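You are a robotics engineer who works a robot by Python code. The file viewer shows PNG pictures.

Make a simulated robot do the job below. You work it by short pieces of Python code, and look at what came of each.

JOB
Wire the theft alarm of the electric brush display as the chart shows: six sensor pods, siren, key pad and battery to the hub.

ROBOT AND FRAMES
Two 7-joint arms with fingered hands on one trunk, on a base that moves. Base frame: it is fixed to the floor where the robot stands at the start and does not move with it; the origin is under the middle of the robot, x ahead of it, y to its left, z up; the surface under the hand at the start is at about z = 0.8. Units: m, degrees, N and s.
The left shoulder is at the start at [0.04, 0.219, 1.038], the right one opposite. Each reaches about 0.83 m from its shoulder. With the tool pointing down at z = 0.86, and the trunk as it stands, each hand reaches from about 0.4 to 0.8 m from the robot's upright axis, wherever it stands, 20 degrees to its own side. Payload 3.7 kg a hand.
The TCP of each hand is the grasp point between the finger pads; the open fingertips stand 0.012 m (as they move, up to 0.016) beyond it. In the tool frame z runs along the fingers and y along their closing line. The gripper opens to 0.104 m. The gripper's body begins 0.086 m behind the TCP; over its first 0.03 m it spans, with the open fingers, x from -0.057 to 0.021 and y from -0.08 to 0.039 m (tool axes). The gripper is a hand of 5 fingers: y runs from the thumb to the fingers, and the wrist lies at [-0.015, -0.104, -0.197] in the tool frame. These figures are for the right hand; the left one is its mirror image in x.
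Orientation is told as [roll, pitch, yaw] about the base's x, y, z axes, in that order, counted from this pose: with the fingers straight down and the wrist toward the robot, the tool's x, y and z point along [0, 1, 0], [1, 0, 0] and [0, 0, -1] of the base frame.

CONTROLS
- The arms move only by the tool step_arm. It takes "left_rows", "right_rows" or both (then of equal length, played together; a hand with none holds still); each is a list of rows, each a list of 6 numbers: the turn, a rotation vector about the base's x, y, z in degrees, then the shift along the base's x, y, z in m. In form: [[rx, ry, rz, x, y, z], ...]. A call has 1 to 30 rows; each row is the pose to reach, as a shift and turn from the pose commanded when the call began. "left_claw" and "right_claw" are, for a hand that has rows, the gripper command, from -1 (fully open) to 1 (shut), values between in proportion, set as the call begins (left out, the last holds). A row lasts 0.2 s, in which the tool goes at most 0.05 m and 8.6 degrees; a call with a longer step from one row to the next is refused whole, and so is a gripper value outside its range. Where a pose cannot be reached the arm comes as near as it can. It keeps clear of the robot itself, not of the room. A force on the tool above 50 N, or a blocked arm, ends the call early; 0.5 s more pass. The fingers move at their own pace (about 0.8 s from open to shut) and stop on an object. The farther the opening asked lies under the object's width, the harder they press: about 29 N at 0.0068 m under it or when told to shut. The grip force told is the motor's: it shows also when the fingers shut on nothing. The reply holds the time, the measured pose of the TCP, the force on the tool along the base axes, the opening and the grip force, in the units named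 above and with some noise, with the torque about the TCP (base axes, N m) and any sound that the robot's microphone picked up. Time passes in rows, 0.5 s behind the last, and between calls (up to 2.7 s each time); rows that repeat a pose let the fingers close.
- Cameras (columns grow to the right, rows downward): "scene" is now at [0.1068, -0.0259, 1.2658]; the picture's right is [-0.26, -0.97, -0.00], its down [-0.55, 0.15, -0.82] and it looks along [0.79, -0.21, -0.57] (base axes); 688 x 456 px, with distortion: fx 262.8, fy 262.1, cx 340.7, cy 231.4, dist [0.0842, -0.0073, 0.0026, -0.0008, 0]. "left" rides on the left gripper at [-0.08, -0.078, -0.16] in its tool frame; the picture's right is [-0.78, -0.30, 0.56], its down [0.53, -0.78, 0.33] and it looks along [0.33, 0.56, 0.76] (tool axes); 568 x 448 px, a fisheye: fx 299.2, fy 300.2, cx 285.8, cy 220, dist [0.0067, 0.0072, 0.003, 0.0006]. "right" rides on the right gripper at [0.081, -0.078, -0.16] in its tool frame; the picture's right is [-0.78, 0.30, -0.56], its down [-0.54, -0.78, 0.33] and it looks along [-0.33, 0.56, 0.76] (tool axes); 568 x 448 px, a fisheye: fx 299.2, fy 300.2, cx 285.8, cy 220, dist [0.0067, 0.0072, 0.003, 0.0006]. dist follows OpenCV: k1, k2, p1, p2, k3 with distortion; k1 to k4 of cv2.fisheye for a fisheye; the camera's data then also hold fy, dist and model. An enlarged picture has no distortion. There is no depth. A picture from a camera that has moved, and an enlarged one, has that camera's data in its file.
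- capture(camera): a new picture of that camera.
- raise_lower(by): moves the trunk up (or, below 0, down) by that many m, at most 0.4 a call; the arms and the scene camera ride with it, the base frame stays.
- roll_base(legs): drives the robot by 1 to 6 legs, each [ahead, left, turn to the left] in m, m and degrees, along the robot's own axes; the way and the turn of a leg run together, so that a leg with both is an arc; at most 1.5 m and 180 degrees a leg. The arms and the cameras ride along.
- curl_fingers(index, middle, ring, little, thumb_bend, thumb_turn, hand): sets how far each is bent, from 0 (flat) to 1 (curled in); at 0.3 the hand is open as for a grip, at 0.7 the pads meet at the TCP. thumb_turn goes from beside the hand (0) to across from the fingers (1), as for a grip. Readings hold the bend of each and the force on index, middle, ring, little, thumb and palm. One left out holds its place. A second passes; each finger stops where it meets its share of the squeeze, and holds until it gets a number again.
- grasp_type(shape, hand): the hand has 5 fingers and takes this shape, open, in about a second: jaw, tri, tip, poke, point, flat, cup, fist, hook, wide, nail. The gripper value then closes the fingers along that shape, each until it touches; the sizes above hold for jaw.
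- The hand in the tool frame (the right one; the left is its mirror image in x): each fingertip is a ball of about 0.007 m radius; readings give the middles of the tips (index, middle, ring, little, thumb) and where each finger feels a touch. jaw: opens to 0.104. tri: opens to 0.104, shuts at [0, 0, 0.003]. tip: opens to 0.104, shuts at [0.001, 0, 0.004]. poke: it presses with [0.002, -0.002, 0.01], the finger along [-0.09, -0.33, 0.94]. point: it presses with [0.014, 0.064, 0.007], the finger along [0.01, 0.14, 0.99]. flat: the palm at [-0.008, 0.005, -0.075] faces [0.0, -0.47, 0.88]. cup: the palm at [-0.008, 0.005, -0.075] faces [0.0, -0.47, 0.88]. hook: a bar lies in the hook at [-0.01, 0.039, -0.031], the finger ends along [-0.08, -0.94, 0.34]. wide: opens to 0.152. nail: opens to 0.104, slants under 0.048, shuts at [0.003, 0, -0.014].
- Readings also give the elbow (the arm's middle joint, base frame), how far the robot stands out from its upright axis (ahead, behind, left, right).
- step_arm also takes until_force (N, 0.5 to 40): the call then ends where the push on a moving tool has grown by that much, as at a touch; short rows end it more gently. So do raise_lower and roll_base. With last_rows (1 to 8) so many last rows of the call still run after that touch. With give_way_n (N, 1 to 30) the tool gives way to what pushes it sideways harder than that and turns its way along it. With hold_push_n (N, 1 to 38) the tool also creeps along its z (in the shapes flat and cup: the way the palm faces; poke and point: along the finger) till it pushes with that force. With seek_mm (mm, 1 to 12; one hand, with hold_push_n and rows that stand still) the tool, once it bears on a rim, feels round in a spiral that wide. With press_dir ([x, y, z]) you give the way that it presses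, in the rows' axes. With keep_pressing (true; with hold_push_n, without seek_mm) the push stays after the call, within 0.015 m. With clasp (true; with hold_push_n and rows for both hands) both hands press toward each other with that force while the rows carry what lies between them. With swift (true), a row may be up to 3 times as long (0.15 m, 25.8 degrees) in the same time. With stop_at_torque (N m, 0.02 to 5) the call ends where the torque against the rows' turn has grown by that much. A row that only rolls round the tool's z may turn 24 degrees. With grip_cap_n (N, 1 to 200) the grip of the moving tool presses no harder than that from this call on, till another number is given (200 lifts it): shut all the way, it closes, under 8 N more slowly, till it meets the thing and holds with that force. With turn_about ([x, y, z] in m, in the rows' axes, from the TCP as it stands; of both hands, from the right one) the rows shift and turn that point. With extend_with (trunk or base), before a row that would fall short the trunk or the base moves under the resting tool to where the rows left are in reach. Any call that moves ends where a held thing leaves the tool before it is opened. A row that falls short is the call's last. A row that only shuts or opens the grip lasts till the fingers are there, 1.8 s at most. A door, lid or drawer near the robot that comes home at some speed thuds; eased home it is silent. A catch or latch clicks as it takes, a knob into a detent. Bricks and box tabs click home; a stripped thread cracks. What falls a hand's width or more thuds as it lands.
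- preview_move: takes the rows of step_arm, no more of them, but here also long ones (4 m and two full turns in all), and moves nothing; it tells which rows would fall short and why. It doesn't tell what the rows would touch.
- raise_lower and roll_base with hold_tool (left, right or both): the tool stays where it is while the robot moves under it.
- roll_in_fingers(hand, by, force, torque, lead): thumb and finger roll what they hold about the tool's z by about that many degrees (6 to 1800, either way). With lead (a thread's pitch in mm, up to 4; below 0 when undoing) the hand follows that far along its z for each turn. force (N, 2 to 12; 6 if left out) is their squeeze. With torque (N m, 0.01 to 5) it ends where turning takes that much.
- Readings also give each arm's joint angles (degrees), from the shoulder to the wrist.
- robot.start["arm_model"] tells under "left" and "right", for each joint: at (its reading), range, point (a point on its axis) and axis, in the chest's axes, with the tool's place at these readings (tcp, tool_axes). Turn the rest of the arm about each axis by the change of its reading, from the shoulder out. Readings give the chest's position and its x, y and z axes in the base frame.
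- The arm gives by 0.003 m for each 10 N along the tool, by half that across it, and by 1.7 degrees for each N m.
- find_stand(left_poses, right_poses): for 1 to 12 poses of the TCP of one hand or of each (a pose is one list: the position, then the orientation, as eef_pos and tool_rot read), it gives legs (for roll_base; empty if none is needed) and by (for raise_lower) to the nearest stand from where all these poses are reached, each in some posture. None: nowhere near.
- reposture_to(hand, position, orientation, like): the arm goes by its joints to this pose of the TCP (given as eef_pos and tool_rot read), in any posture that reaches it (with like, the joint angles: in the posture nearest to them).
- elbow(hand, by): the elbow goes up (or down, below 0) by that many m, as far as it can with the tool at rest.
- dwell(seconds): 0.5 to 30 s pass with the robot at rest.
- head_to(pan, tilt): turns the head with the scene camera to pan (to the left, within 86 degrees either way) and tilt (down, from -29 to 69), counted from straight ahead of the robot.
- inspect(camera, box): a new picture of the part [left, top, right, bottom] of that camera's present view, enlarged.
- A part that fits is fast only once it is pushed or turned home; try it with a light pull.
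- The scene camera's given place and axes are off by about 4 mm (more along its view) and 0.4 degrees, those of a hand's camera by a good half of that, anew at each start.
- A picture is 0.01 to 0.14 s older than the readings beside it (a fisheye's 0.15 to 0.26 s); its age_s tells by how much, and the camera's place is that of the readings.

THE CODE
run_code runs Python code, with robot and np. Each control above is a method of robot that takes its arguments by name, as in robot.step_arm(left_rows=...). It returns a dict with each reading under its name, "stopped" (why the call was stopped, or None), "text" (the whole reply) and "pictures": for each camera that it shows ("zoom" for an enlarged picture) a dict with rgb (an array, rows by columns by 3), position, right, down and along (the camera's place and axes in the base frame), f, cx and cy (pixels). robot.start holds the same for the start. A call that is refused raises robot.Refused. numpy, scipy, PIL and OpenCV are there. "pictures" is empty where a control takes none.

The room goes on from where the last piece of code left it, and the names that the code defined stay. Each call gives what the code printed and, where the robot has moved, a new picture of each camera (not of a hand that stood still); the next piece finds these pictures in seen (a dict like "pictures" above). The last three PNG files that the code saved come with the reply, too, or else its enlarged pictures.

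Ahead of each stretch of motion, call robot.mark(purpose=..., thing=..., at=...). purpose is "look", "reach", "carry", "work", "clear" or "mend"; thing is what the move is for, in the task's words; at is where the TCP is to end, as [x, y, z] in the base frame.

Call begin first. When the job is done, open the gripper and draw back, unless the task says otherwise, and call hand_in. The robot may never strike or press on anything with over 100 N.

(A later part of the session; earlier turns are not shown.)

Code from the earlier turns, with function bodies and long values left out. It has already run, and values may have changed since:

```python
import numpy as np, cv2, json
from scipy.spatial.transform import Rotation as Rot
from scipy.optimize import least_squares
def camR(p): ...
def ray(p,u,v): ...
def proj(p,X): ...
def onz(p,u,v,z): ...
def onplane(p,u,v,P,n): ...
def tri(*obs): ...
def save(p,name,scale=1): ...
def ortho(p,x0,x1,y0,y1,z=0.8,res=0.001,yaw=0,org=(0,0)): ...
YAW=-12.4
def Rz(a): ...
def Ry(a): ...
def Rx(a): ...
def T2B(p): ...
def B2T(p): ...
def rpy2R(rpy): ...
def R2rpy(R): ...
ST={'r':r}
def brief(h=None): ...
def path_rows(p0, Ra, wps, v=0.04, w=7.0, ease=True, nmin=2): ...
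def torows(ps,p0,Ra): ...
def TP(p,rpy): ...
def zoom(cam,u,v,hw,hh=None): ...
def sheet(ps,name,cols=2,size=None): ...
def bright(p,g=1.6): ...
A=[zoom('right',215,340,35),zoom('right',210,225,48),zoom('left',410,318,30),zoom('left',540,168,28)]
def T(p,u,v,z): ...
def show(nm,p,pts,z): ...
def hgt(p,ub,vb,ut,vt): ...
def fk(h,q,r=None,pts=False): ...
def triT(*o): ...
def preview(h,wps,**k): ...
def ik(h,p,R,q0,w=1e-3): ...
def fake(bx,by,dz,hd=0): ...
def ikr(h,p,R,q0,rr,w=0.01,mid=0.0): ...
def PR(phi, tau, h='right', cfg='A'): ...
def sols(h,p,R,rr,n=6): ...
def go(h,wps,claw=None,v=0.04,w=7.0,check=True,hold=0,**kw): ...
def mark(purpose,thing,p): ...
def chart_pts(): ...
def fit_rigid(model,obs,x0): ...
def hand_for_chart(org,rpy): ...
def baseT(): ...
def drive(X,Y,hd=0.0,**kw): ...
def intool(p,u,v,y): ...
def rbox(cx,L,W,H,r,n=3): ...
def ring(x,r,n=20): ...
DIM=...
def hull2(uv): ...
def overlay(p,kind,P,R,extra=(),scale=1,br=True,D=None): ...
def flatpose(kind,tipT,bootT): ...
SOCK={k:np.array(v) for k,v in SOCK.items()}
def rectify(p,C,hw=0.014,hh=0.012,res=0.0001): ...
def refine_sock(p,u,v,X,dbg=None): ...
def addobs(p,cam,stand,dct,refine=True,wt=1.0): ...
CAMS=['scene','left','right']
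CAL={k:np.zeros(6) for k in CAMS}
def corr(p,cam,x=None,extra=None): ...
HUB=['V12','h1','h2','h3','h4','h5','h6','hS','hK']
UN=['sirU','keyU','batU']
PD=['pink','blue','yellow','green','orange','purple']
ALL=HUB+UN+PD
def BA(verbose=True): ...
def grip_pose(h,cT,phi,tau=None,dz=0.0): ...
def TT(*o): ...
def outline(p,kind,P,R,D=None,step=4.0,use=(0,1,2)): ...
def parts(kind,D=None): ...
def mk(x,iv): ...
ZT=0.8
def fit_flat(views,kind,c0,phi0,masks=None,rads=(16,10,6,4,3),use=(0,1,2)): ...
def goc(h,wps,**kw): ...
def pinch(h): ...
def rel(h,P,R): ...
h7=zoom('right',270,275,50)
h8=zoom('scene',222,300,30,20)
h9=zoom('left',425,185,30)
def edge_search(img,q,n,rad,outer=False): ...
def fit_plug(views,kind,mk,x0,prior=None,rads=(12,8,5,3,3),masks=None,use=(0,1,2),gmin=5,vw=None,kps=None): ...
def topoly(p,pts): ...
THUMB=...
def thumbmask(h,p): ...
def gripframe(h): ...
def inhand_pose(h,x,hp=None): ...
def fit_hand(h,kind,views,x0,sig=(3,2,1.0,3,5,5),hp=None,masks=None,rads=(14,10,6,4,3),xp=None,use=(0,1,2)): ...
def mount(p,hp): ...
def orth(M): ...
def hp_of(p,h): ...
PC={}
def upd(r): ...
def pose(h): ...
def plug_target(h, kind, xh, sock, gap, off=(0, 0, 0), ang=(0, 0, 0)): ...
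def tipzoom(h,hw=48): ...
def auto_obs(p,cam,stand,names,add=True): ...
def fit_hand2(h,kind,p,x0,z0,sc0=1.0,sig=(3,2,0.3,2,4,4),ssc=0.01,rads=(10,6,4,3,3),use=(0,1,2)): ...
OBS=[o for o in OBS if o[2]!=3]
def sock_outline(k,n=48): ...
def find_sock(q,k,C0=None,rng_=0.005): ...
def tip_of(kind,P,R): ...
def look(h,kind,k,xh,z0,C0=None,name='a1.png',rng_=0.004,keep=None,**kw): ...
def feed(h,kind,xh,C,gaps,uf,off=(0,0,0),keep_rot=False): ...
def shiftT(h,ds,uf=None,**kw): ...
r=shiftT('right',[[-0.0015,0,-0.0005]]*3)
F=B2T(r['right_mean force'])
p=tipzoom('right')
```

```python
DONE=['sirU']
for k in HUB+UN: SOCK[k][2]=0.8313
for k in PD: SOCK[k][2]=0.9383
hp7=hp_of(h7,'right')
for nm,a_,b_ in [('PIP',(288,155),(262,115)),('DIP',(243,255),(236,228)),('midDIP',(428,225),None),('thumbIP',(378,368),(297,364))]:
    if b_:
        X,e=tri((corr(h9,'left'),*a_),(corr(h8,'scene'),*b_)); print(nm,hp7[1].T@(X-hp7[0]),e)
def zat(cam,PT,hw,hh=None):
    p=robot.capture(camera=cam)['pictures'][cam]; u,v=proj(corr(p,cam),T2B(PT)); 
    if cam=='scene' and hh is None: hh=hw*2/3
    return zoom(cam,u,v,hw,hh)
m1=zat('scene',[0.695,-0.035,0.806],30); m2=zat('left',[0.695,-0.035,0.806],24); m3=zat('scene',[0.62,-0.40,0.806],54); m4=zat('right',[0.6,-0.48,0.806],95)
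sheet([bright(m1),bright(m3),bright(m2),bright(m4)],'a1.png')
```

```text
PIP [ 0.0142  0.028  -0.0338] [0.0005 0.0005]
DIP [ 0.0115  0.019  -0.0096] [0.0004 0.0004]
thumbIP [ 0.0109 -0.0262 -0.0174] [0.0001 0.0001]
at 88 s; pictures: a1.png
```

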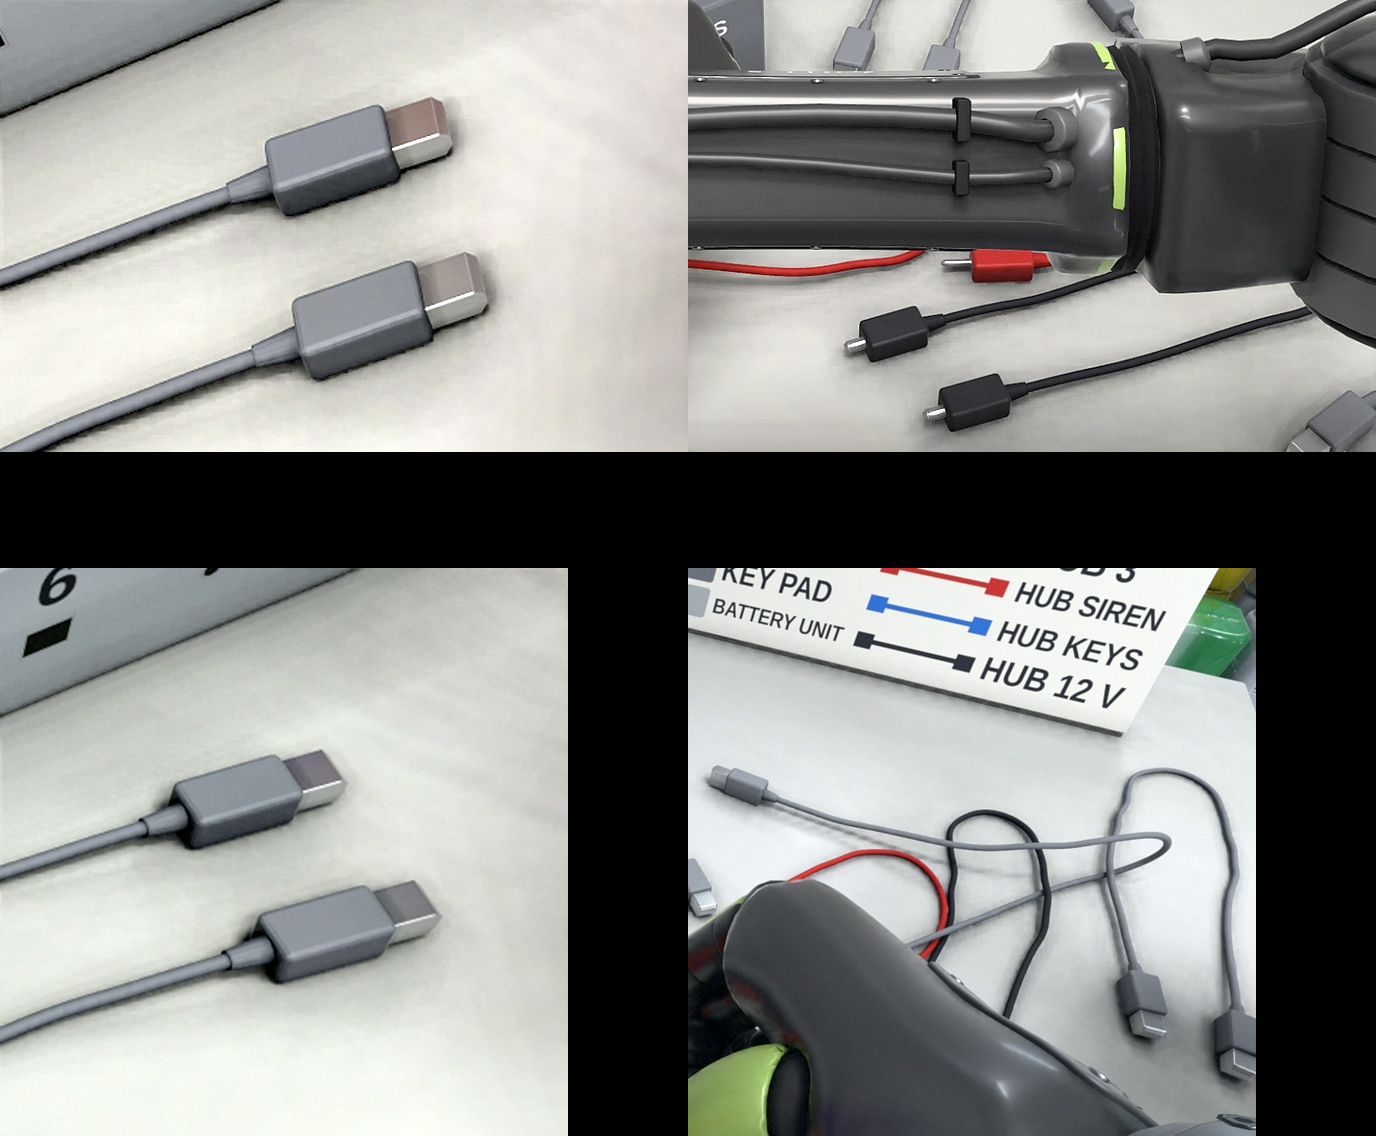

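```python
def guess(p,cam,kind,tip,boot):
    q=corr(p,cam); z_=ZT+DIM[kind]['H']/2; return flatpose(kind,T(q,*tip,z_),T(q,*boot,z_))
DIM['grey']=dict(L=.028,W=.016,H=.013,tl=.014,tw=.012,th=.008,ch=.0012,cw=.0008,cl=.002)
cA,pA=guess(m1,'scene','grey',(447,127),(228,193)); cB,pB=guess(m1,'scene','grey',(482,285),(252,355)); print(cA,pA,cB,pB)
views=[corr(m1,'scene'),corr(m2,'left'),corr(A[2],'left')]
def mk(x,iv):
    D=dict(DIM['grey']); D.update(L=x[3]/1e3,W=x[4]/1e3,H=x[5]/1e3,tl=x[6]/1e3,tw=x[7]/1e3,th=x[8]/1e3); o=np.zeros(2) if iv==0 else x[9+2*(iv-1):11+2*(iv-1)]
    return T2B([(x[0]+o[0])/1e3,(x[1]+o[1])/1e3,0.8+x[5]/2e3]),Rz(YAW+x[2]),D
x,e,n=fit_plug(views,'grey',mk,np.r_[cB[:2]*1e3,pB,28,16,13,14,12,8,np.zeros(4)],prior=lambda x:np.r_[x[9:]*0.1,(x[6:9]-[14,12,8])*1],rads=(10,8,6,4,3)); print(x.round(2),e,n)
sheet([overlay(v,'grey',*mk(x,i)[:2],D=mk(x,i)[2]) for i,v in enumerate(views)],'a1.png')
cA,pA,_=fit_flat(views[:2],'grey',cA,pA,rads=(8,6,4,3)); cB,pB,_=fit_flat(views[:2],'grey',cB,pB,rads=(8,6,4,3))
cR2,pR2=flatpose('red',T(corr(m3,'scene'),254,262,0.8065),T(corr(m3,'scene'),378,261,0.8065)); print(cR2,pR2)
```

```text
[ 0.7161 -0.0362  0.8065] -99.23716452028974 [ 0.6704 -0.0301  0.8065] -99.9930294190728
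[670.72 -30.37 -98.01  27.72  16.84  12.24  13.21  15.28   4.53  -1.16  -1.89  -0.46  -0.89] 0.3042088464987459 [149, 116, 132]
flat fit [716.3  -36.44 -99.01  -0.96   0.33] 0.7 [139, 118]
flat fit [670.5  -30.41 -98.88  -0.92   0.25] 0.7 [141, 121]
[ 0.6114 -0.3756  0.8065] 60.181663069792535
at 88 s; pictures: a1.png
```

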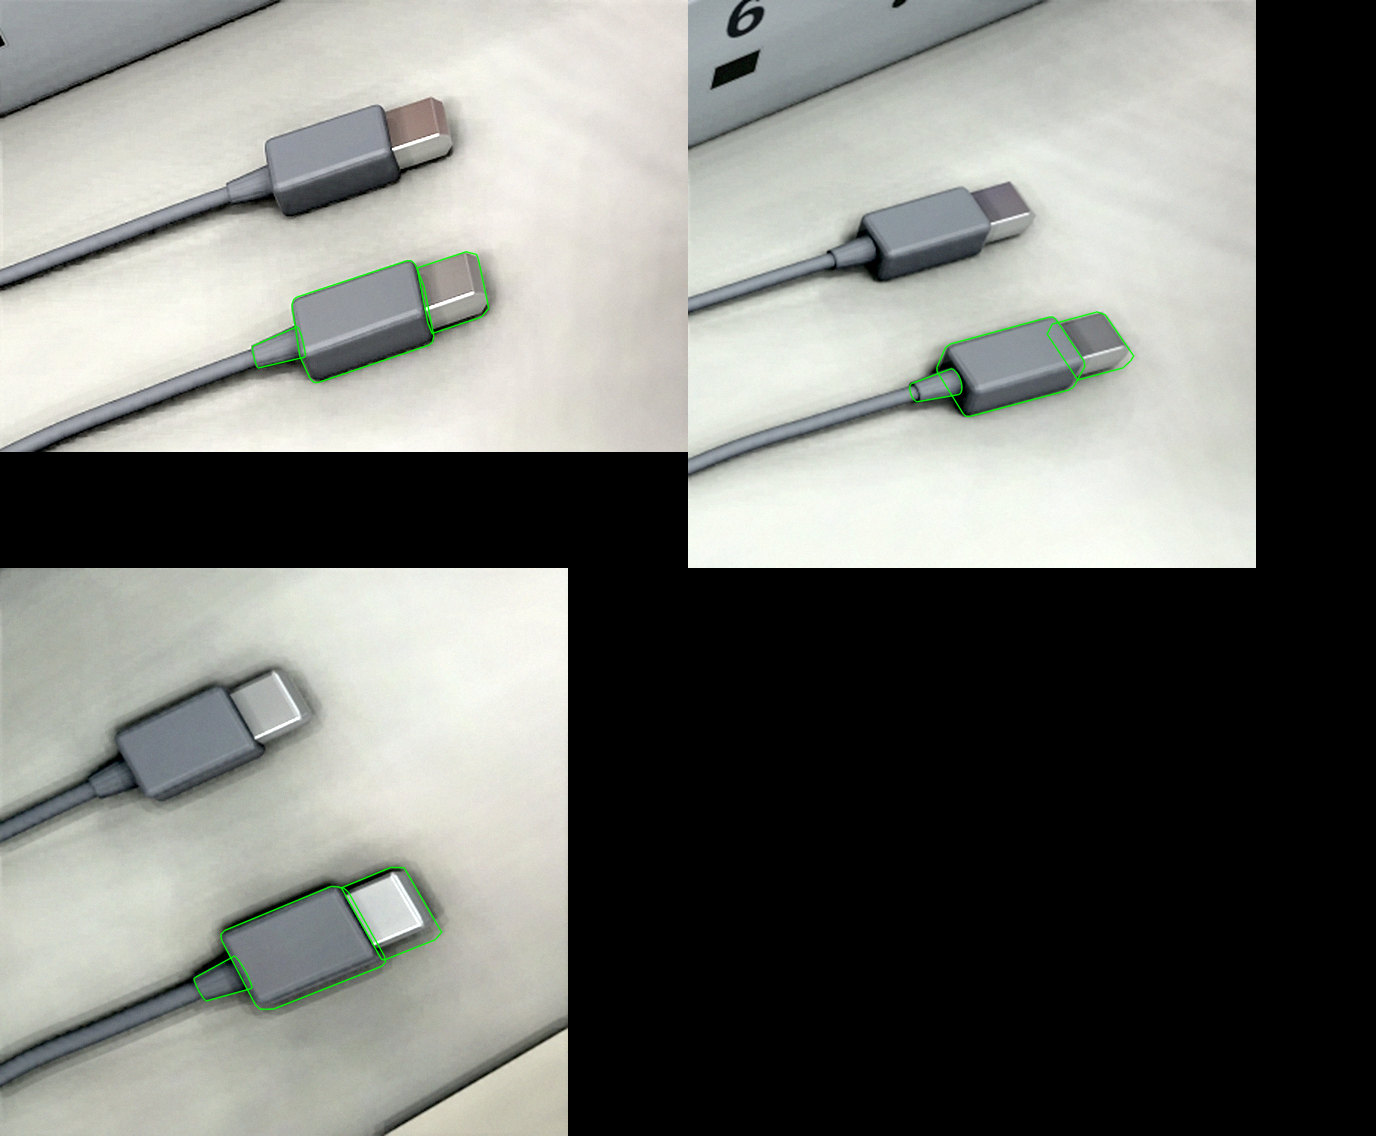

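```python
def go2(wl,wr,lclaw=None,rclaw=None,v=0.04,w=7.0,**kw):
    pl,pr=pose('left'),pose('right')
    a_=path_rows(*pl,wl,v=v,w=w); b_=path_rows(*pr,wr,v=v,w=w); n=max(len(a_),len(b_))
    a_=path_rows(*pl,wl,v=v,w=w,nmin=n); b_=path_rows(*pr,wr,v=v,w=w,nmin=n)
    A_={'left_rows':torows(a_,*pl),'right_rows':torows(b_,*pr)}
    t=robot.preview_move(**A_)['text']
    if 'every row is in reach' not in t: print('PREVIEW:',t); raise RuntimeError('not in reach')
    if lclaw is not None: A_['left_claw']=float(lclaw)
    if rclaw is not None: A_['right_claw']=float(rclaw)
    return upd(robot.step_arm(**A_,**kw))
ZP=0.8085
def gp_(h,c,phi,dz=0.0,tau=None): return grip_pose(h,[c[0],c[1],ZP],phi,tau=tau,dz=dz)
wl=[gp_('left',[0.64,0.08],-97,0.14),gp_('left',cA+[-0.004,0,0],pA,0.04)]
wr=[gp_('right',[0.66,-0.30],35,0.10),gp_('right',cR2,pR2,0.07)]
mark('reach','grey lead before the hub',gp_('left',cA,pA)[0])
upd(robot.grasp_type(shape='tip',hand='left'))
go2(wl,wr,lclaw=0.46); brief(); print(ST['r']['left_fingertips'])
```

```text
left T [ 0.7114 -0.0356  0.851 ] rpyT [-40.    0.2  -8.8] F [ 0.6 -0.3  0.1] w 0.0264 g 0.1 ff [0.0, 0.1, 0.0, 0.0, 0.0, 0.1] 
   q [70.9, 25.0, -99.3, 76.5, 60.4, -17.9, 73.4] elbowT [0.457 0.332 1.101]
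right T [ 0.6125 -0.3774  0.8837] rpyT [ 39.9   0.4 -29.8] F [-0.1 -0.3  0.2] w 0.0307 g 0.1 ff [0.1, 0.1, 0.1, 0.0, 0.0, 0.0] 
   q [46.1, 85.1, -77.8, 107.3, 27.1, -15.1, 111.3] elbowT [ 0.211 -0.536  1.172]
stopped None t 93.0 []
[[-0.0005, 0.0211, 0.0046], [0.0094, -0.0036, -0.0474], [0.0246, -0.0071, -0.0555], [0.0366, -0.0089, -0.0615], [0.0001, -0.0214, 0.0032]]
at 93 s; pictures: scene, right, left
```

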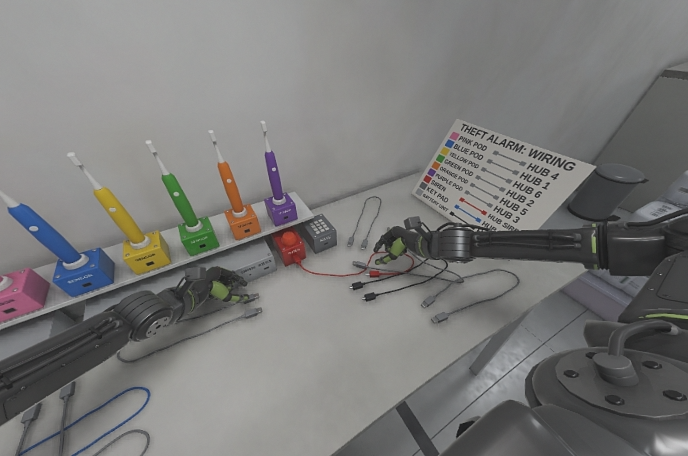

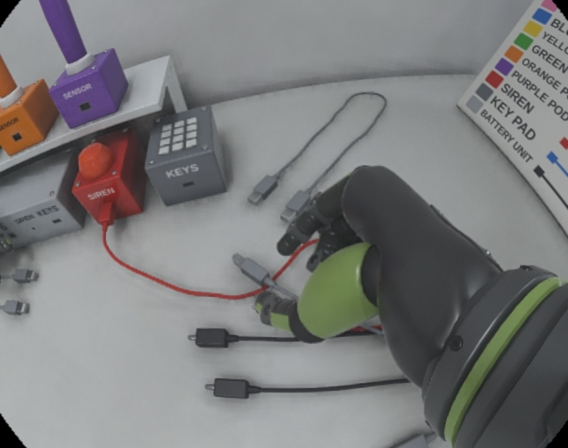

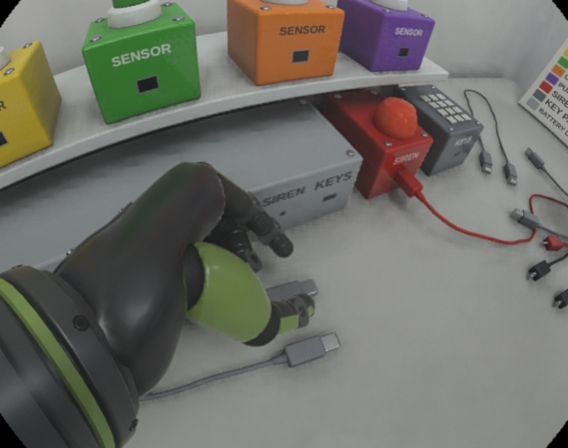

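```python
def auto_obs(cam,stand,names,hw=35):
    ims=[]
    for k in names:
        p=zat(cam,SOCK[k],hw); q=corr(p,cam); C_,sc=find_sock(q,k,rng_=0.006); u,v=proj(q,T2B(C_))
        print(k,((C_-SOCK[k])*1e3).round(1),round(sc,2))
        if sc>0.6: OBS.append((p,cam,stand,k,u,v,0.6))
def recal():
    S_,cal,st=BA()
    for k in ALL: SOCK[k]=S_[k]+[0,0,DZS(S_)]
    for i,k in enumerate(CAMS): CAL[k]=cal[i]
DZS=lambda S_:0.8313-S_['h1'][2]
auto_obs('left',3,['green','orange','purple','hK','hS'])
auto_obs('right',3,['purple','orange','keyU'],25)
auto_obs('scene',3,['pink','blue','yellow','green','orange','purple','keyU'],18)
recal()
n1=zoom('left',305,318,55)
THUMB['left']=THUMB['right']*np.array([-1,1],'float32')
cB2,pB2,ims=fit_flat([corr(n1,'left')],'grey',cB,pB,rads=(14,8,6,4,3))
ims.append(overlay(corr(n1,'left'),'grey',T2B(cA),Rz(YAW+pA)))
sheet(ims,'a1.png')
```

```text
green [0.5 0.6 0. ] 0.95
orange [ 0.4 -1.   0. ] 0.96
purple [ 0.3 -2.4  0. ] 0.97
hK [-1.5 -0.2  0. ] 0.89
hS [-1.7  0.5  0. ] 0.61
purple [0.6 2.4 0. ] 0.98
orange [1.3 4.  0. ] 0.97
keyU [-0.8  1.5  0. ] 0.96
pink [0.5 1.1 0. ] 0.97
blue [0.6 1.2 0. ] 0.97
yellow [0.7 1.1 0. ] 0.96
green [0.8 1.  0. ] 0.98
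orange [1.  0.7 0. ] 0.97
purple [1.1 0.5 0. ] 0.97
keyU [0.8 0.2 0. ] 0.94
rms 0.28023215499423265 max 0.8630122610599642
{'V12': 0.2437, 'h1': 0.1948, 'h2': 0.1528, 'h3': 0.1109, 'h4': 0.0689, 'h5': 0.0273, 'h6': -0.0148, 'hS': -0.0625, 'hK': -0.1087, 'sirU': -0.1956, 'keyU': -0.3004, 'batU': 0.368, 'pink': 0.3436, 'blue': 0.2339, 'yellow': 0.1241, 'green': 0.0143, 'orange': -0.0955, 'purple': -0.2053}
[ 0.7716  0.8266  0.8321  0.939  -0.0029] [0.0011 0.0011 0.0013 0.0013 0.0022]
[[ 3.08 -1.75  6.07 -0.12 -0.5   0.35]
 [ 1.01 -0.46  0.78 -0.16  0.35 -0.06]
 [ 0.9   0.44 -5.21 -0.11  0.19  0.04]]
[[1.29 1.93 1.63 0.13 0.1  0.09]
 [0.89 0.91 1.37 0.08 0.08 0.09]
 [0.66 0.85 1.25 0.09 0.08 0.1 ]]
[[ 0.82 -0.05 -0.03]
 [ 0.25  0.03  0.  ]
 [ 0.1  -0.12 -0.  ]
 [-1.24  0.14  0.03]]
[0.25 0.12 0.72 0.09 0.11 0.04]
flat fit [669.45 -31.04 -96.93] 0.44 [126]
at 93 s; pictures: a1.png
```

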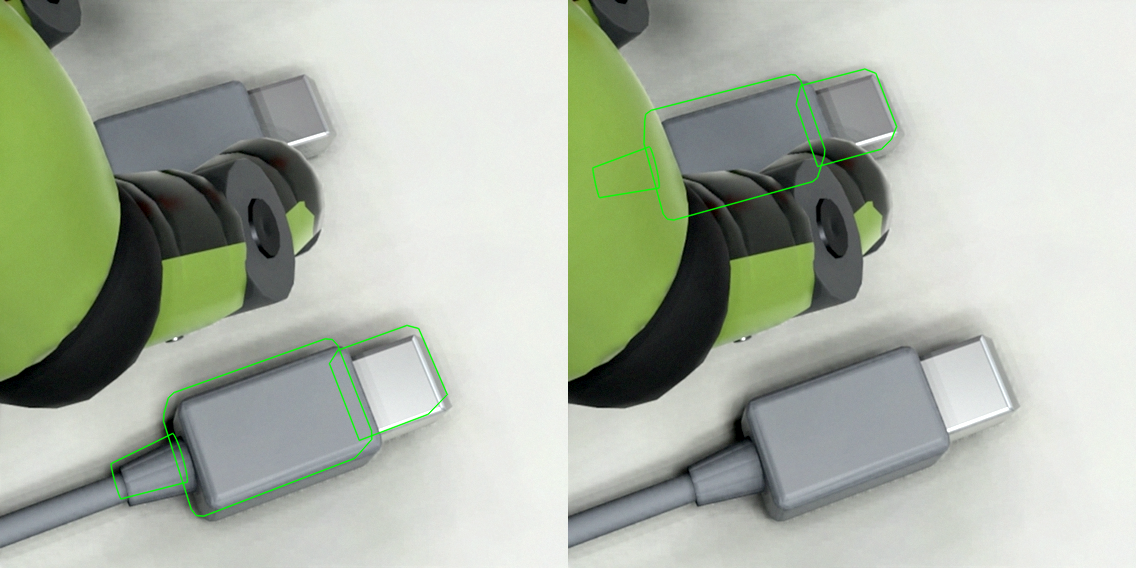

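```python
def descend(h,c,phi,tau=None,uf=2.5):
    p0,Ra=pose(h); z0=pinch(h)[2]-ZP
    zs_=[z_ for z_ in (0.09,0.065,0.042,0.025,0.012,0.006,0.003,0.001,-0.0005,-0.002) if z_<z0-0.004]
    # fast part, then the last millimetres with a force limit
    rows=torows([gp_(h,c,phi,z_,tau) for z_ in zs_],p0,Ra)
    r=upd(robot.step_arm(**{h+'_rows':rows},until_force=uf)); brief(h); print('pinch',pinch(h),r.get(h+'_touch')); return r
def close(h):
    r=upd(robot.step_arm(**{h+'_rows':[[0,0,0,0,0,0.0002]]*2,h+'_claw':1.0})); print('closed w',r[h+'_gripper_width'],'g',r[h+'_grip_force'],r[h+'_finger forces'],r.get(h+'_touch'))
    z0=(0.7997+0.0065-pinch(h)[2])*1e3; print('z0',z0); return z0
cA=np.array([0.7148,-0.0372,0.8065])
r=descend('left',cA,-97)
n2=tipzoom('left'); sheet([bright(n2)],'a1.png',cols=1)
```

```text
left T [ 0.7149 -0.0315  0.8121] rpyT [-39.9  -0.   -7.3] F [ 0.1 -0.4  1.7] w 0.0265 g 0.1 ff [0.0, 0.0, 0.0, 0.0, 1.4, 0.1] 
   q [66.3, 22.8, -99.0, 70.9, 56.5, -14.6, 74.6] elbowT [0.453 0.322 1.079]
stopped None t 95.6 []
pinch [ 0.7146 -0.0341  0.809 ] [None, None, None, None, [0.0046, -0.0241, 0.0128]]
at 96 s; pictures: scene, left, a1.png
```

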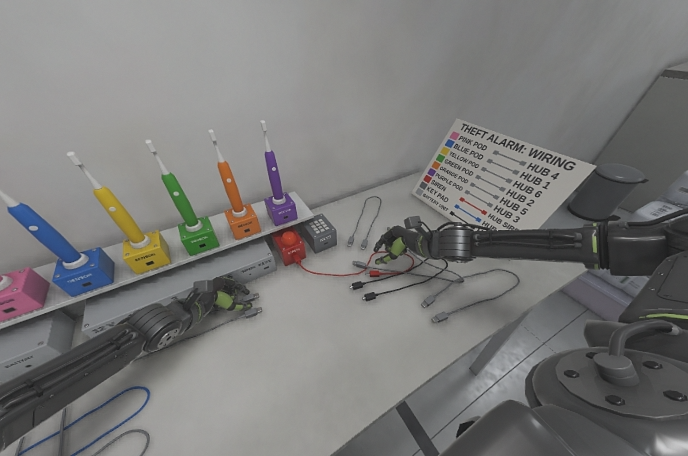

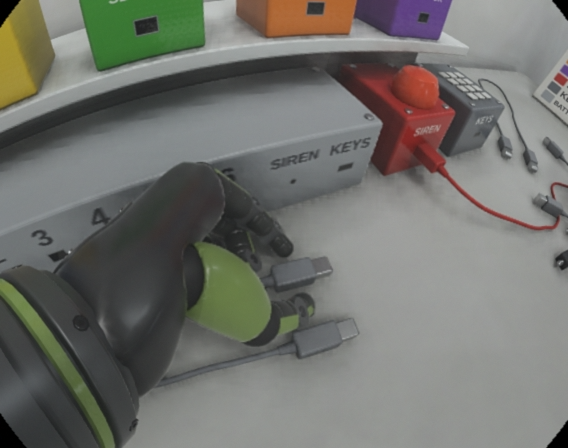

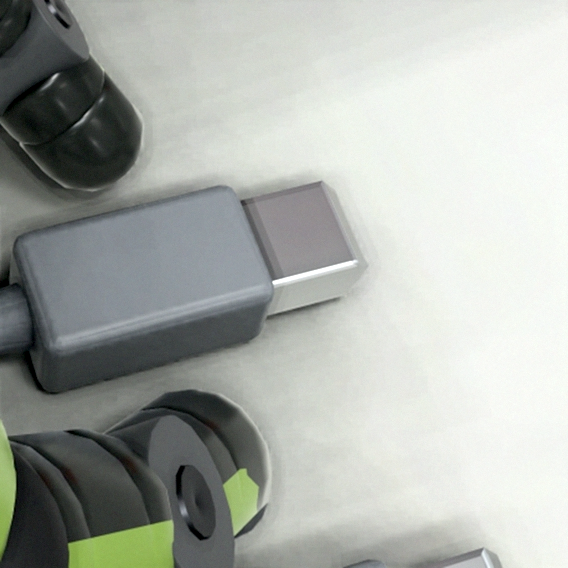

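```python
z0=close('left'); n3=tipzoom('left')
p0,Ra=pose('left'); mark('carry','grey lead to hub 4',plug_target('left','grey',[0,0,-2.5,0,0,0],SOCK['h4'],0.012)[0])
go('left',[(p0+T2B([-0.003,0,0.02]),Ra),(p0+T2B([-0.015,0.012,0.045]),Ra)],v=0.02); brief('left')
n4=tipzoom('left'); n5=zat('scene',pinch('left')+[0,-0.01,0],24)
v=corr(n4,'left'); hp=hp_of(n4,'left')
def mk(x,iv):
    D=dict(DIM['grey']); D.update(L=x[6]/1e3,W=x[7]/1e3,H=x[8]/1e3,tl=x[9]/1e3,tw=x[10]/1e3,th=x[11]/1e3,ch=x[12]/1e3,cw=x[13]/1e3,cl=x[14]/1e3)
    P,R=inhand_pose('left',x,hp)
    if iv: P=P+camR(n5)[:,:2]@x[15:17]/1e3
    return P,R,D
xp=np.array([2.5,-1,z0,0,0,-2,28,16,13,14,12,8,1.2,.8,2,0,0])
sg=np.array([5,5,.3,2,4,4,1,.5,.5,1,.7,.7,.5,.5,1,3,3])
x,e,n=fit_plug([v,corr(n5,'scene')],'grey',mk,xp,prior=lambda x:(x-xp)/sg,rads=(16,12,8,5,4,3),masks=[thumbmask('left',v),None]); print(x.round(2),e,n)
sheet([bright(n3),overlay(v,'grey',*mk(x,0)[:2],D=mk(x,0)[2]),bright(n5),overlay(corr(n5,'scene'),'grey',*mk(x,1)[:2],D=mk(x,1)[2])],'a1.png')
```

```text
closed w 0.0072 g 19.3 [20.0, 0.0, 0.0, 0.0, 21.4, 0.1] [[-0.0011, 0.0062, 0.0042], None, None, None, [-0.0011, -0.0108, 0.0037]]
z0 -2.838436285098056
left T [ 0.7014 -0.0216  0.858 ] rpyT [-39.9  -0.1  -7.3] F [-0.2  1.   0.4] w 0.0098 g 13.1 ff [13.0, 0.0, 0.0, 0.0, 13.0, 0.0] 
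   q [68.8, 29.2, -95.4, 82.7, 52.4, -21.7, 79.2] elbowT [0.451 0.351 1.097]
stopped None t 98.1 []
[ 1.94 -2.16  0.89 -0.49 -0.73 -2.41 27.68 15.67 12.62 12.99 11.64  7.95  2.2   0.55  1.88  0.08  1.06] 0.18039821983966953 [144, 129]
at 98 s; pictures: scene, left, a1.png
```

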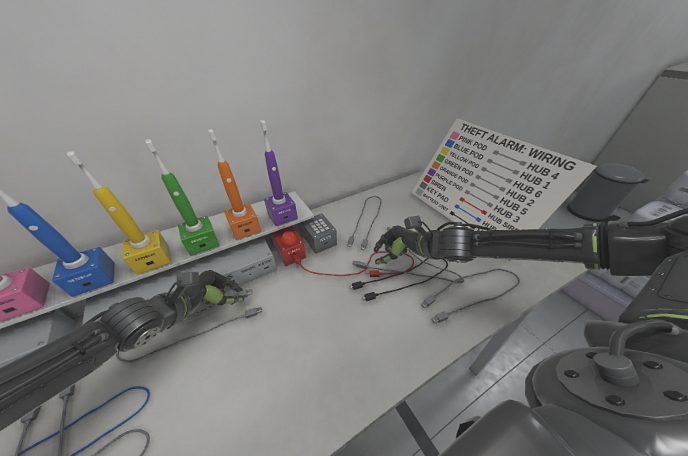

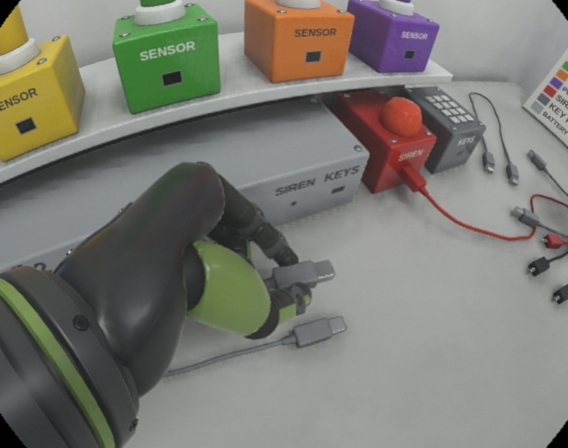

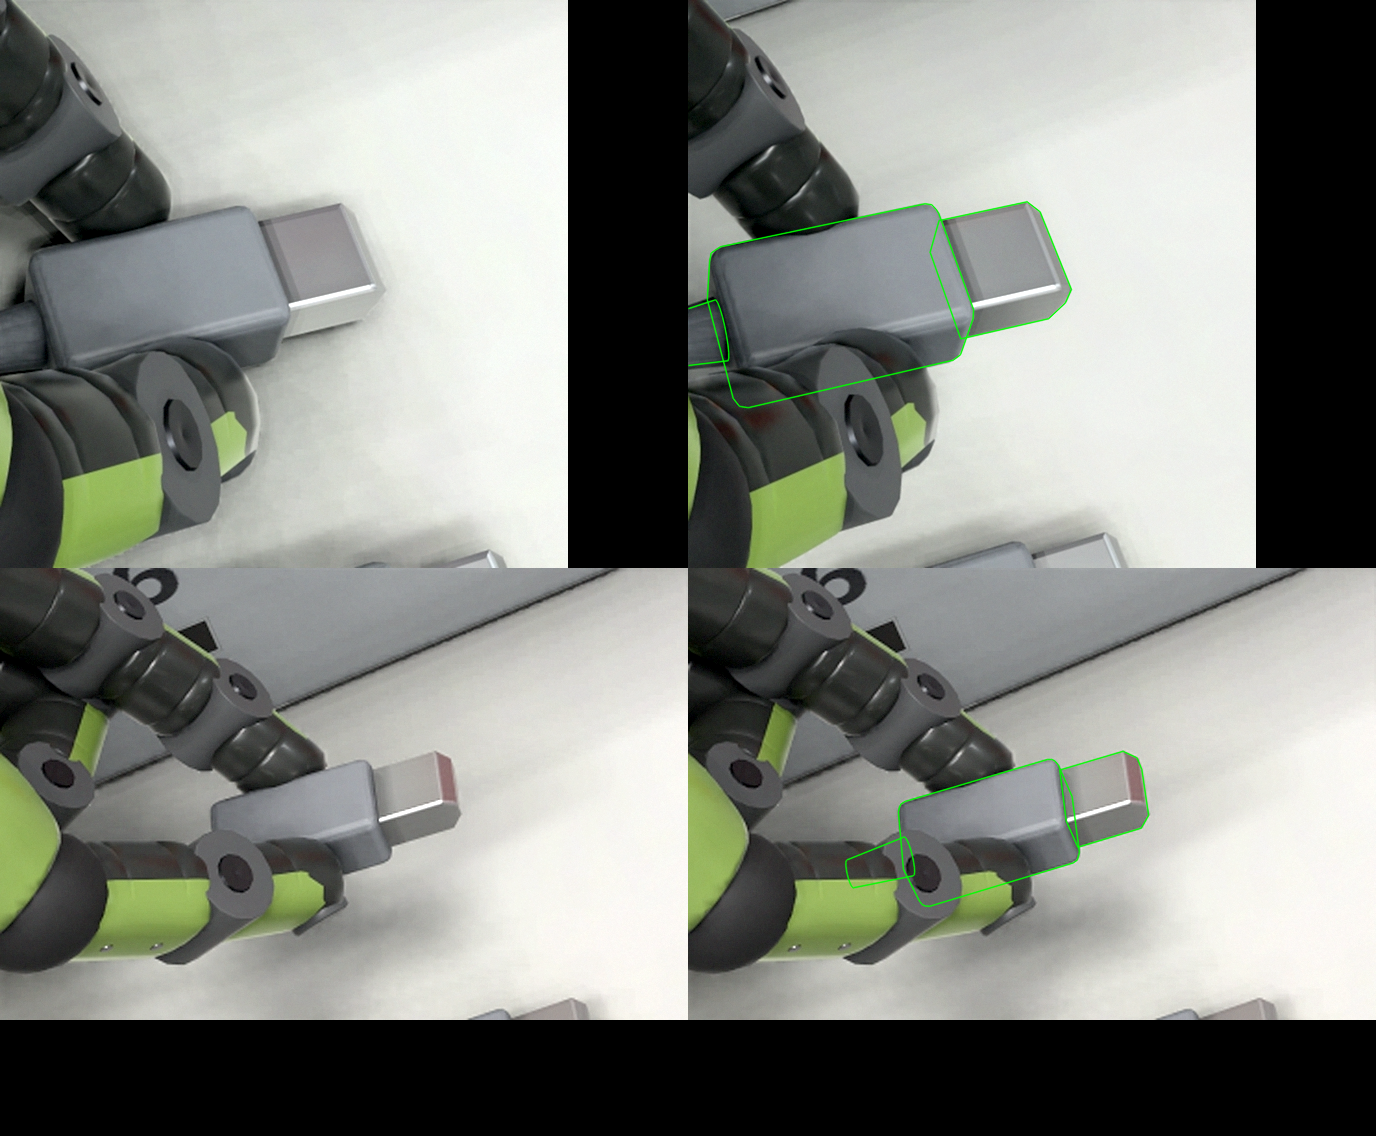

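```python
DIM['grey']=dict(L=.028,W=.0159,H=.0128,tl=.01315,tw=.0118,th=.00805,ch=.0022,cw=.00055,cl=.0019)
def fit_hand2(h,kind,p,x0,z0,sc0=1.0,sig=(3,2,2,4,4),ssc=0.02,rads=(14,10,6,4,3,3),use=(0,1,2)):
    v=corr(p,h); hp=hp_of(p,h); xp=np.array(x0,float)[[0,1,3,4,5]]; xp[2]=0
    full=lambda x:np.array([x[0],x[1],z0,x[2],x[3],x[4]])
    def mk(x,iv):
        P,R=inhand_pose(h,full(x),hp); return P,R*(1+x[5]/100),None
    best=None
    for dx,dy in ((0,0),(1.5,0),(-1.5,0),(0,1.5),(0,-1.5)):
        x,e,n=fit_plug([v],kind,mk,np.r_[xp+[dx,dy,0,0,0],(sc0-1)*100],prior=lambda x:np.r_[(x[:5]-xp)/np.array(sig),(x[5]/100+1-sc0)/ssc],rads=rads,masks=[thumbmask(h,v)],use=use)
        q_=e/max(n[0],1)
        if best is None or q_<best[0]: best=(q_,x,e,n,fit_plug.sd)
        if e<0.33: break
    _,x,e,n,sd=best; xf=full(x)
    D=DIM[kind]; tip=xf[:3]+Rot.from_euler('xyz',xf[3:6],degrees=True).as_matrix()[:,0]*(D['L']/2+D['tl'])*1e3*(1+x[5]/100)
    print('in hand',xf.round(2),'sc',x[5].round(2),'tip',tip.round(2),'res',round(e,2),n,'sd',sd.round(2))
    fit_hand2.res=e; fit_hand2.sc=1+x[5]/100
    return xf,overlay(v,kind,*mk(x,0)[:2]),mk(x,0)
def tipzoom(h,hw=52): return zoom(h,262 if h=='right' else 310,272,hw)
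xh,im,_=fit_hand2('left','grey',n4,[2.9,-0.5,0,0,-0.7,-2.4],z0)
nr=lambda x:np.array(x)*[1,1,1,0,1,1]
wps=[gp_('left',[0.685,0.03],-55,0.055),plug_target('left','grey',nr(xh),SOCK['h4'],0.035,off=(0,0,0.008)),plug_target('left','grey',nr(xh),SOCK['h4'],0.009)]
go('left',wps,v=0.035); brief('left')
xh,C=look('left','grey','h4',xh,z0,sc0=fit_hand2.sc)
```

```text
in hand [ 2.88 -0.57 -2.84 -0.17 -0.64 -2.39] sc 0.89 tip [30.25 -1.71 -2.53] res 0.11 [148] sd [0.04 0.03 0.53 0.46 0.24 0.18]
left T [0.7271 0.069  0.8332] rpyT [-39.1  -0.2  92.8] F [ 0.3  0.5 -0.7] w 0.0098 g 13.2 ff [13.0, 0.0, 0.0, 0.0, 13.1, 0.1] 
   q [46.9, -1.0, -63.7, 65.0, -10.2, -104.6, 154.4] elbowT [0.415 0.196 0.991]
stopped None t 101.9 []
in hand [ 3.96 -0.35 -2.84 -3.88 -1.25  0.22] sc 1.32 tip [31.46 -0.25 -2.24] res 0.13 [132] sd [0.04 0.03 0.75 0.57 0.29 0.22]
socket [0.7755 0.0691 0.8313] score 0.31 | tip-socket mm [-14.54   1.35  -3.95] ang [-3.7 -0.3  2.9]
at 102 s; pictures: scene, left, a1.png
```

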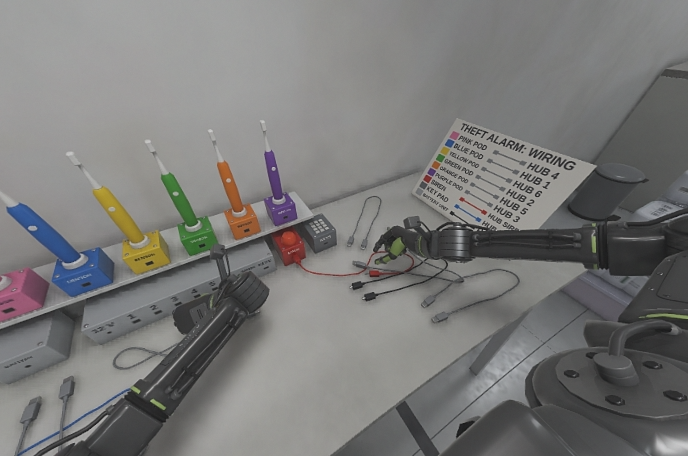

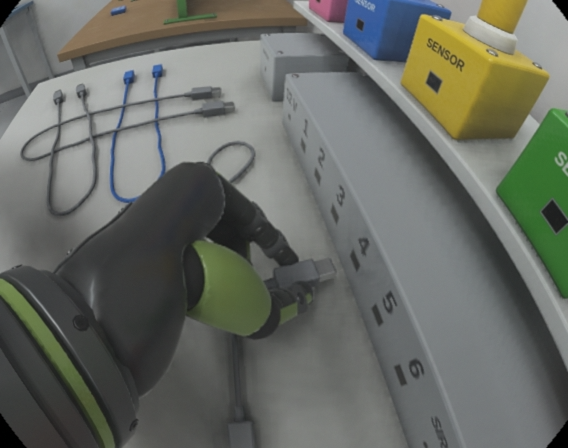

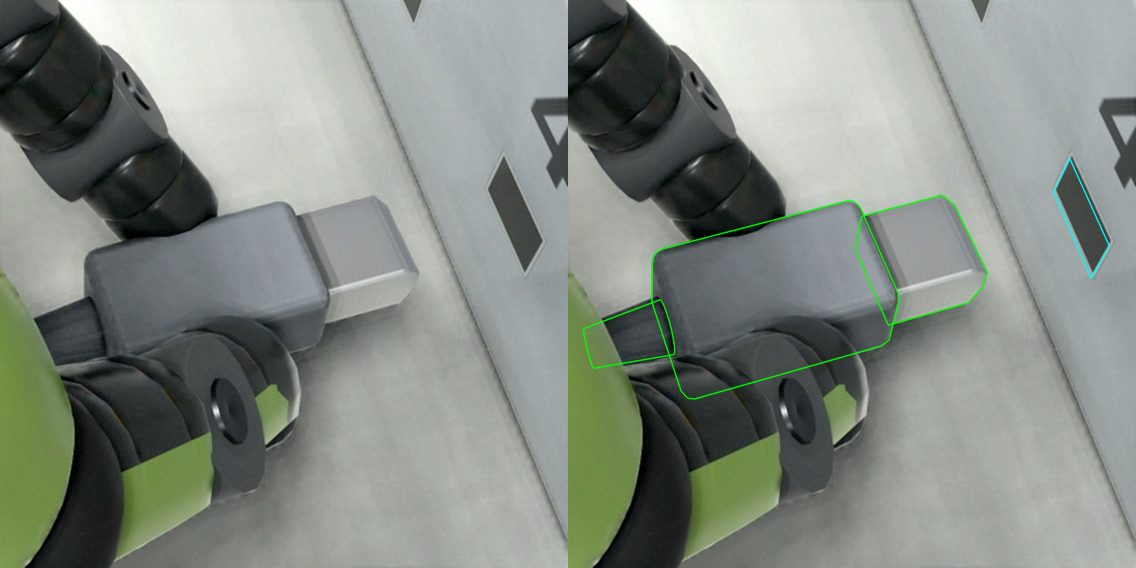

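```python
PC.clear(); brief('left')
print(ST['r']['left_eef_pos'],pose('left')[0])
def auto_obs(cam,stand,names,hw=35,rng_=0.008,add=True):
    for k in names:
        p=zat(cam,SOCK[k],hw); q=corr(p,cam); C_,sc=find_sock(q,k,rng_=rng_); u,v=proj(q,T2B(C_))
        print(k,((C_-SOCK[k])*1e3).round(1),round(sc,2),end=' | ')
        if sc>0.6 and add: OBS.append((p,cam,stand,k,u,v,0.6))
    print()
auto_obs('left',3,['h1','h2','h3','h4','h5','h6','yellow','green','blue'])
recal()
```

```text
left T [0.7271 0.069  0.8332] rpyT [-39.1  -0.2  92.8] F [ 0.3  0.5 -0.7] w 0.0098 g 13.2 ff [13.0, 0.0, 0.0, 0.0, 13.1, 0.1] 
   q [46.9, -1.0, -63.7, 65.0, -10.2, -104.6, 154.4] elbowT [0.415 0.196 0.991]
stopped None t 101.9 []
[0.7249, -0.09, 0.8356] [ 0.7249 -0.0887  0.8332]
h1 [ 4.7 -0.9  0. ] 0.83 | h2 [ 4.6 -0.3  0. ] 0.83 | h3 [4.6 0.2 0. ] 0.83 | h4 [4.6 0.6 0. ] 0.83 | h5 [4.6 0.7 0. ] 0.78 | h6 [4.6 1.  0. ] 0.67 | yellow [ 2.1 -2.1  0. ] 0.93 | green [2.4 1.2 0. ] 0.59 | blue [ 1.7 -5.9  0. ] 0.97 | 
rms 0.3348667687486935 max 0.9923719991750204
{'V12': 0.2464, 'h1': 0.1973, 'h2': 0.1552, 'h3': 0.113, 'h4': 0.0709, 'h5': 0.0288, 'h6': -0.0134, 'hS': -0.0612, 'hK': -0.1077, 'sirU': -0.195, 'keyU': -0.3001, 'batU': 0.3714, 'pink': 0.3466, 'blue': 0.2362, 'yellow': 0.1259, 'green': 0.0156, 'orange': -0.0947, 'purple': -0.205}
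[0.7734 0.8287 0.8329 0.9401 0.0013] [0.0009 0.0009 0.0013 0.0013 0.002 ]
[[ 0.62 -3.86  2.95 -0.2  -0.36  0.46]
 [-2.67 -1.87 -1.21 -0.13  0.47  0.13]
 [-0.98  0.05 -6.81 -0.12  0.34  0.25]]
[[1.16 1.98 1.28 0.13 0.1  0.08]
 [0.55 0.83 1.23 0.07 0.07 0.08]
 [0.54 0.92 1.18 0.09 0.08 0.09]]
[[ 0.23 -0.65 -0.04]
 [ 0.04 -0.75 -0.04]
 [ 0.27  0.73  0.04]
 [-0.56  0.68  0.04]]
[0.79 0.99 1.3  0.1  0.11 0.08]
at 102 s; pictures: 243_zoom.png, 245_zoom.png, 247_zoom.png
```

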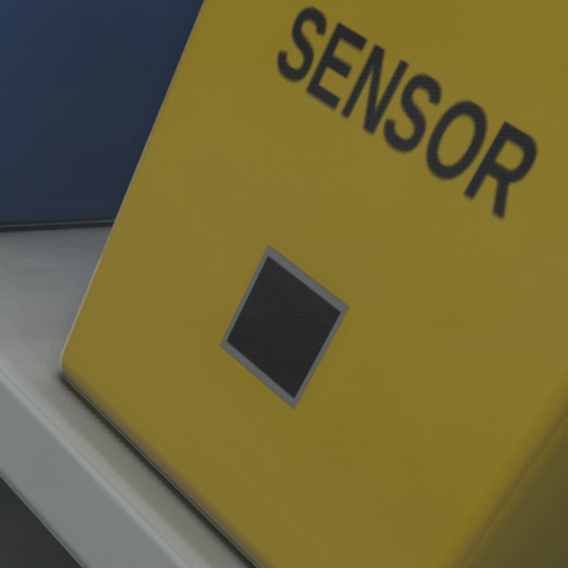

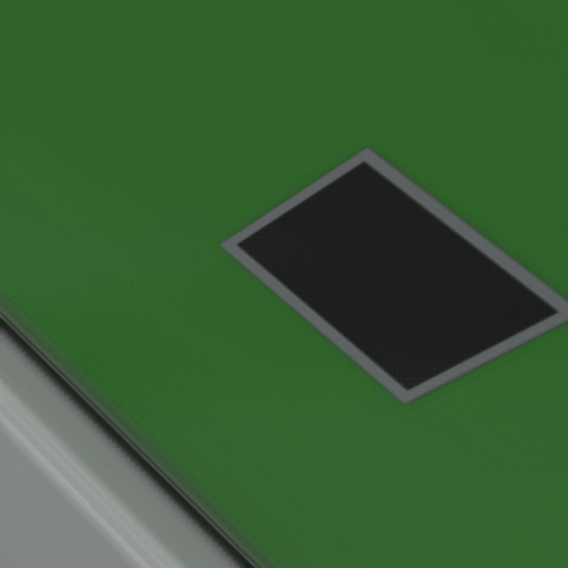

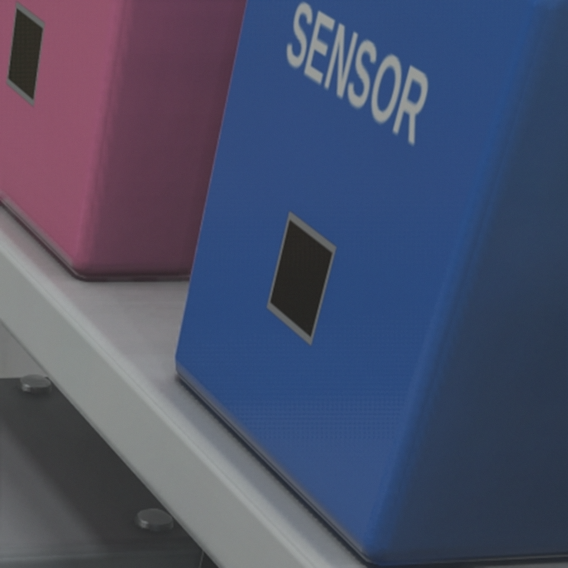

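```python
def BA(verbose=True):
    keyf=lambda o:(o[1],)+tuple(np.round(o[0]['position'],2))
    keys=sorted({keyf(o) for o in OBS}); ki={k:i for i,k in enumerate(keys)}
    n0=len(ALL)+5
    def unpack(x):
        S={}
        for i,k in enumerate(ALL):
            Y=x[i]; j=len(ALL)
            S[k]=np.array([(x[j+1] if k in PD else x[j])+x[j+4]*Y,Y,x[j+3] if k in PD else x[j+2]])
        return S,x[n0:n0+18].reshape(3,6),x[n0+18:].reshape(-1,6)
    def f(x):
        S,cal,ex=unpack(x); out=[]; cache={}
        for o in OBS:
            p,cam,stand,k,u,v,wt=o
            if id(p) not in cache: cache[id(p)]=corr(p,cam,cal[CAMS.index(cam)],ex[ki[keyf(o)]])
            out+=list((proj(cache[id(p)],T2B(S[k]))-[u,v])*wt/0.4)
        out+=list((cal/np.array([[4,4,6,.4,.4,.4],[2.3,2.3,3.5,.25,.25,.25],[2.3,2.3,3.5,.25,.25,.25]])).ravel())
        out+=list((ex/np.array([1.,1.,.8,.12,.12,.12])).ravel())
        out+=[(S['h1'][1]-S['h6'][1]-0.21)/1e-4,(S['pink'][1]-S['purple'][1]-0.55)/2e-4]
        return np.array(out)
    x0=np.r_[[SOCK[k][1] for k in ALL],.772,.827,.832,.939,0,np.zeros(18+6*len(keys))]
    s_=least_squares(f,x0,x_scale='jac',loss='soft_l1',f_scale=2.5)
    S,cal,ex=unpack(s_.x)
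    if verbose:
        print('rms',np.sqrt(np.mean(s_.fun[:2*len(OBS)]**2)),{k:round(float(v[1]),4) for k,v in S.items()}); print(s_.x[len(ALL):n0]); print(cal.round(2))
        for k,e_ in zip(keys,ex): print(k[0],np.round(k[1:],2),e_.round(2))
    return S,cal,ex
DZS=lambda S_:0.0
recal()
```

```text
rms 0.29916390539335963 {'V12': 0.2456, 'h1': 0.1966, 'h2': 0.1546, 'h3': 0.1126, 'h4': 0.0706, 'h5': 0.0287, 'h6': -0.0134, 'hS': -0.0611, 'hK': -0.1075, 'sirU': -0.1945, 'keyU': -0.2994, 'batU': 0.3705, 'pink': 0.3457, 'blue': 0.2357, 'yellow': 0.1256, 'green': 0.0156, 'orange': -0.0944, 'purple': -0.2043}
[ 0.7727  0.8278  0.8318  0.9387 -0.0008]
[[ 1.14 -2.25  5.75 -0.15 -0.45  0.4 ]
 [-1.49 -0.32  0.47 -0.09  0.41  0.03]
 [-0.69  0.28 -4.69 -0.1   0.21  0.14]]
left [ 0.38 -0.23  1.33] [-0.27  0.03  0.37 -0.05  0.01  0.03]
left [0.47 0.21 1.33] [ 0.39  0.3  -0.59  0.01  0.02  0.03]
left [ 0.5  -0.13  1.33] [-0.26  0.18 -0.91  0.02  0.06 -0.03]
left [ 0.58 -0.24  1.33] [-0.83  0.04 -0.02  0.08  0.06 -0.05]
left [ 0.63 -0.12  1.03] [ 1.23 -1.25 -0.48  0.    0.01 -0.02]
left [ 0.67 -0.16  1.01] [-2.03 -0.04  1.86  0.07 -0.09  0.06]
right [ 0.43 -0.48  1.06] [ 0.87 -0.21  0.08 -0.09  0.01 -0.08]
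right [ 0.49 -0.54  1.03] [ 0.18 -0.4  -0.76  0.01  0.15 -0.01]
right [ 0.66 -0.26  1.01] [ 0.37  1.4   0.86 -0.08 -0.05  0.03]
scene [ 0.11 -0.5   1.42] [-0.21  0.02  0.04  0.01  0.03 -0.  ]
scene [ 0.11 -0.02  1.27] [ 0.03  0.1   0.07 -0.   -0.03  0.02]
scene [ 0.22 -0.1   1.42] [-0.06 -0.23  0.02  0.02 -0.   -0.02]
scene [ 0.23 -0.02  1.42] [ 0.27  0.1  -0.13  0.04 -0.01 -0.  ]
at 102 s; pictures: none, as the robot has not moved
```

```python
def localize(h,k,names=None,verbose=True):
    raw=robot.capture(camera=h)['pictures'][h]; q=corr(raw,h); obs=[]
    for n_ in (names or ALL):
        if n_ in DONE: continue
        X=T2B(SOCK[n_]); u,v=proj(q,X); dist=np.linalg.norm(X-q['position'])
        if not(22<u<546 and 22<v<426) or dist>0.33 or (X-q['position'])@q['along']<0.02: continue
        if SOCK[n_][0]-B2T(q['position'])[0]<0.03: continue
        hw=float(np.clip(300*0.02/dist,20,60)); p=zoom(h,u,v,hw); qq=corr(p,h)
        C_,sc=find_sock(qq,n_,rng_=0.007)
        if sc>0.62: obs.append((p,n_,proj(qq,T2B(C_)),sc))
    def f(x):
        out=[]
        for p,n_,uv,sc in obs:
            qq=corr(p,h,extra=x); dist=np.linalg.norm(T2B(SOCK[n_])-qq['position'])
            out+=list((proj(qq,T2B(SOCK[n_]))-uv)/p['f']*dist/(0.00006 if n_==k else 0.00015))
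        return np.r_[out,x/np.array([1.5,1.5,1.5,.15,.15,.15])]
    s_=least_squares(f,np.zeros(6),loss='soft_l1',f_scale=2); x=s_.x; sd=np.sqrt(np.diag(np.linalg.inv(s_.jac.T@s_.jac)))
    Re=Rot.from_rotvec(np.radians(x[3:])).as_matrix(); cam=q['position']
    C_=B2T(Re.T@(T2B(SOCK[k])-cam-x[:3]*1e-3)+cam)
    if verbose: print('loc',[o[1] for o in obs],'ex',x.round(2),'sd',sd[:3].round(2),'maxres',np.abs(s_.fun[:2*len(obs)]).max().round(1) if obs else None,'C',C_)
    return C_
z0=-2.4
C=localize('left','h4')
xh,C=look('left','grey','h4',xh,z0,C0=C,sc0=1.0,rng_=0.002)
```

```text
loc ['V12', 'h1', 'h2', 'h3', 'h4', 'h5', 'h6', 'yellow'] ex [-1.94 -0.04  2.17  0.06 -0.02  0.05] sd [0.27 0.2  0.28] maxres 0.6 C [0.7746 0.0708 0.8296]
in hand [ 1.57  0.12 -2.4  -3.76 -1.18  0.15] sc 1.16 tip [29.03  0.19 -1.84] res 0.14 [132] sd [0.04 0.03 0.76 0.59 0.3  0.24]
socket [0.7746 0.0709 0.8296] score 0.92 | tip-socket mm [-16.02  -0.13  -1.78] ang [-3.6 -0.2  2.8]
at 102 s; pictures: a1.png
```

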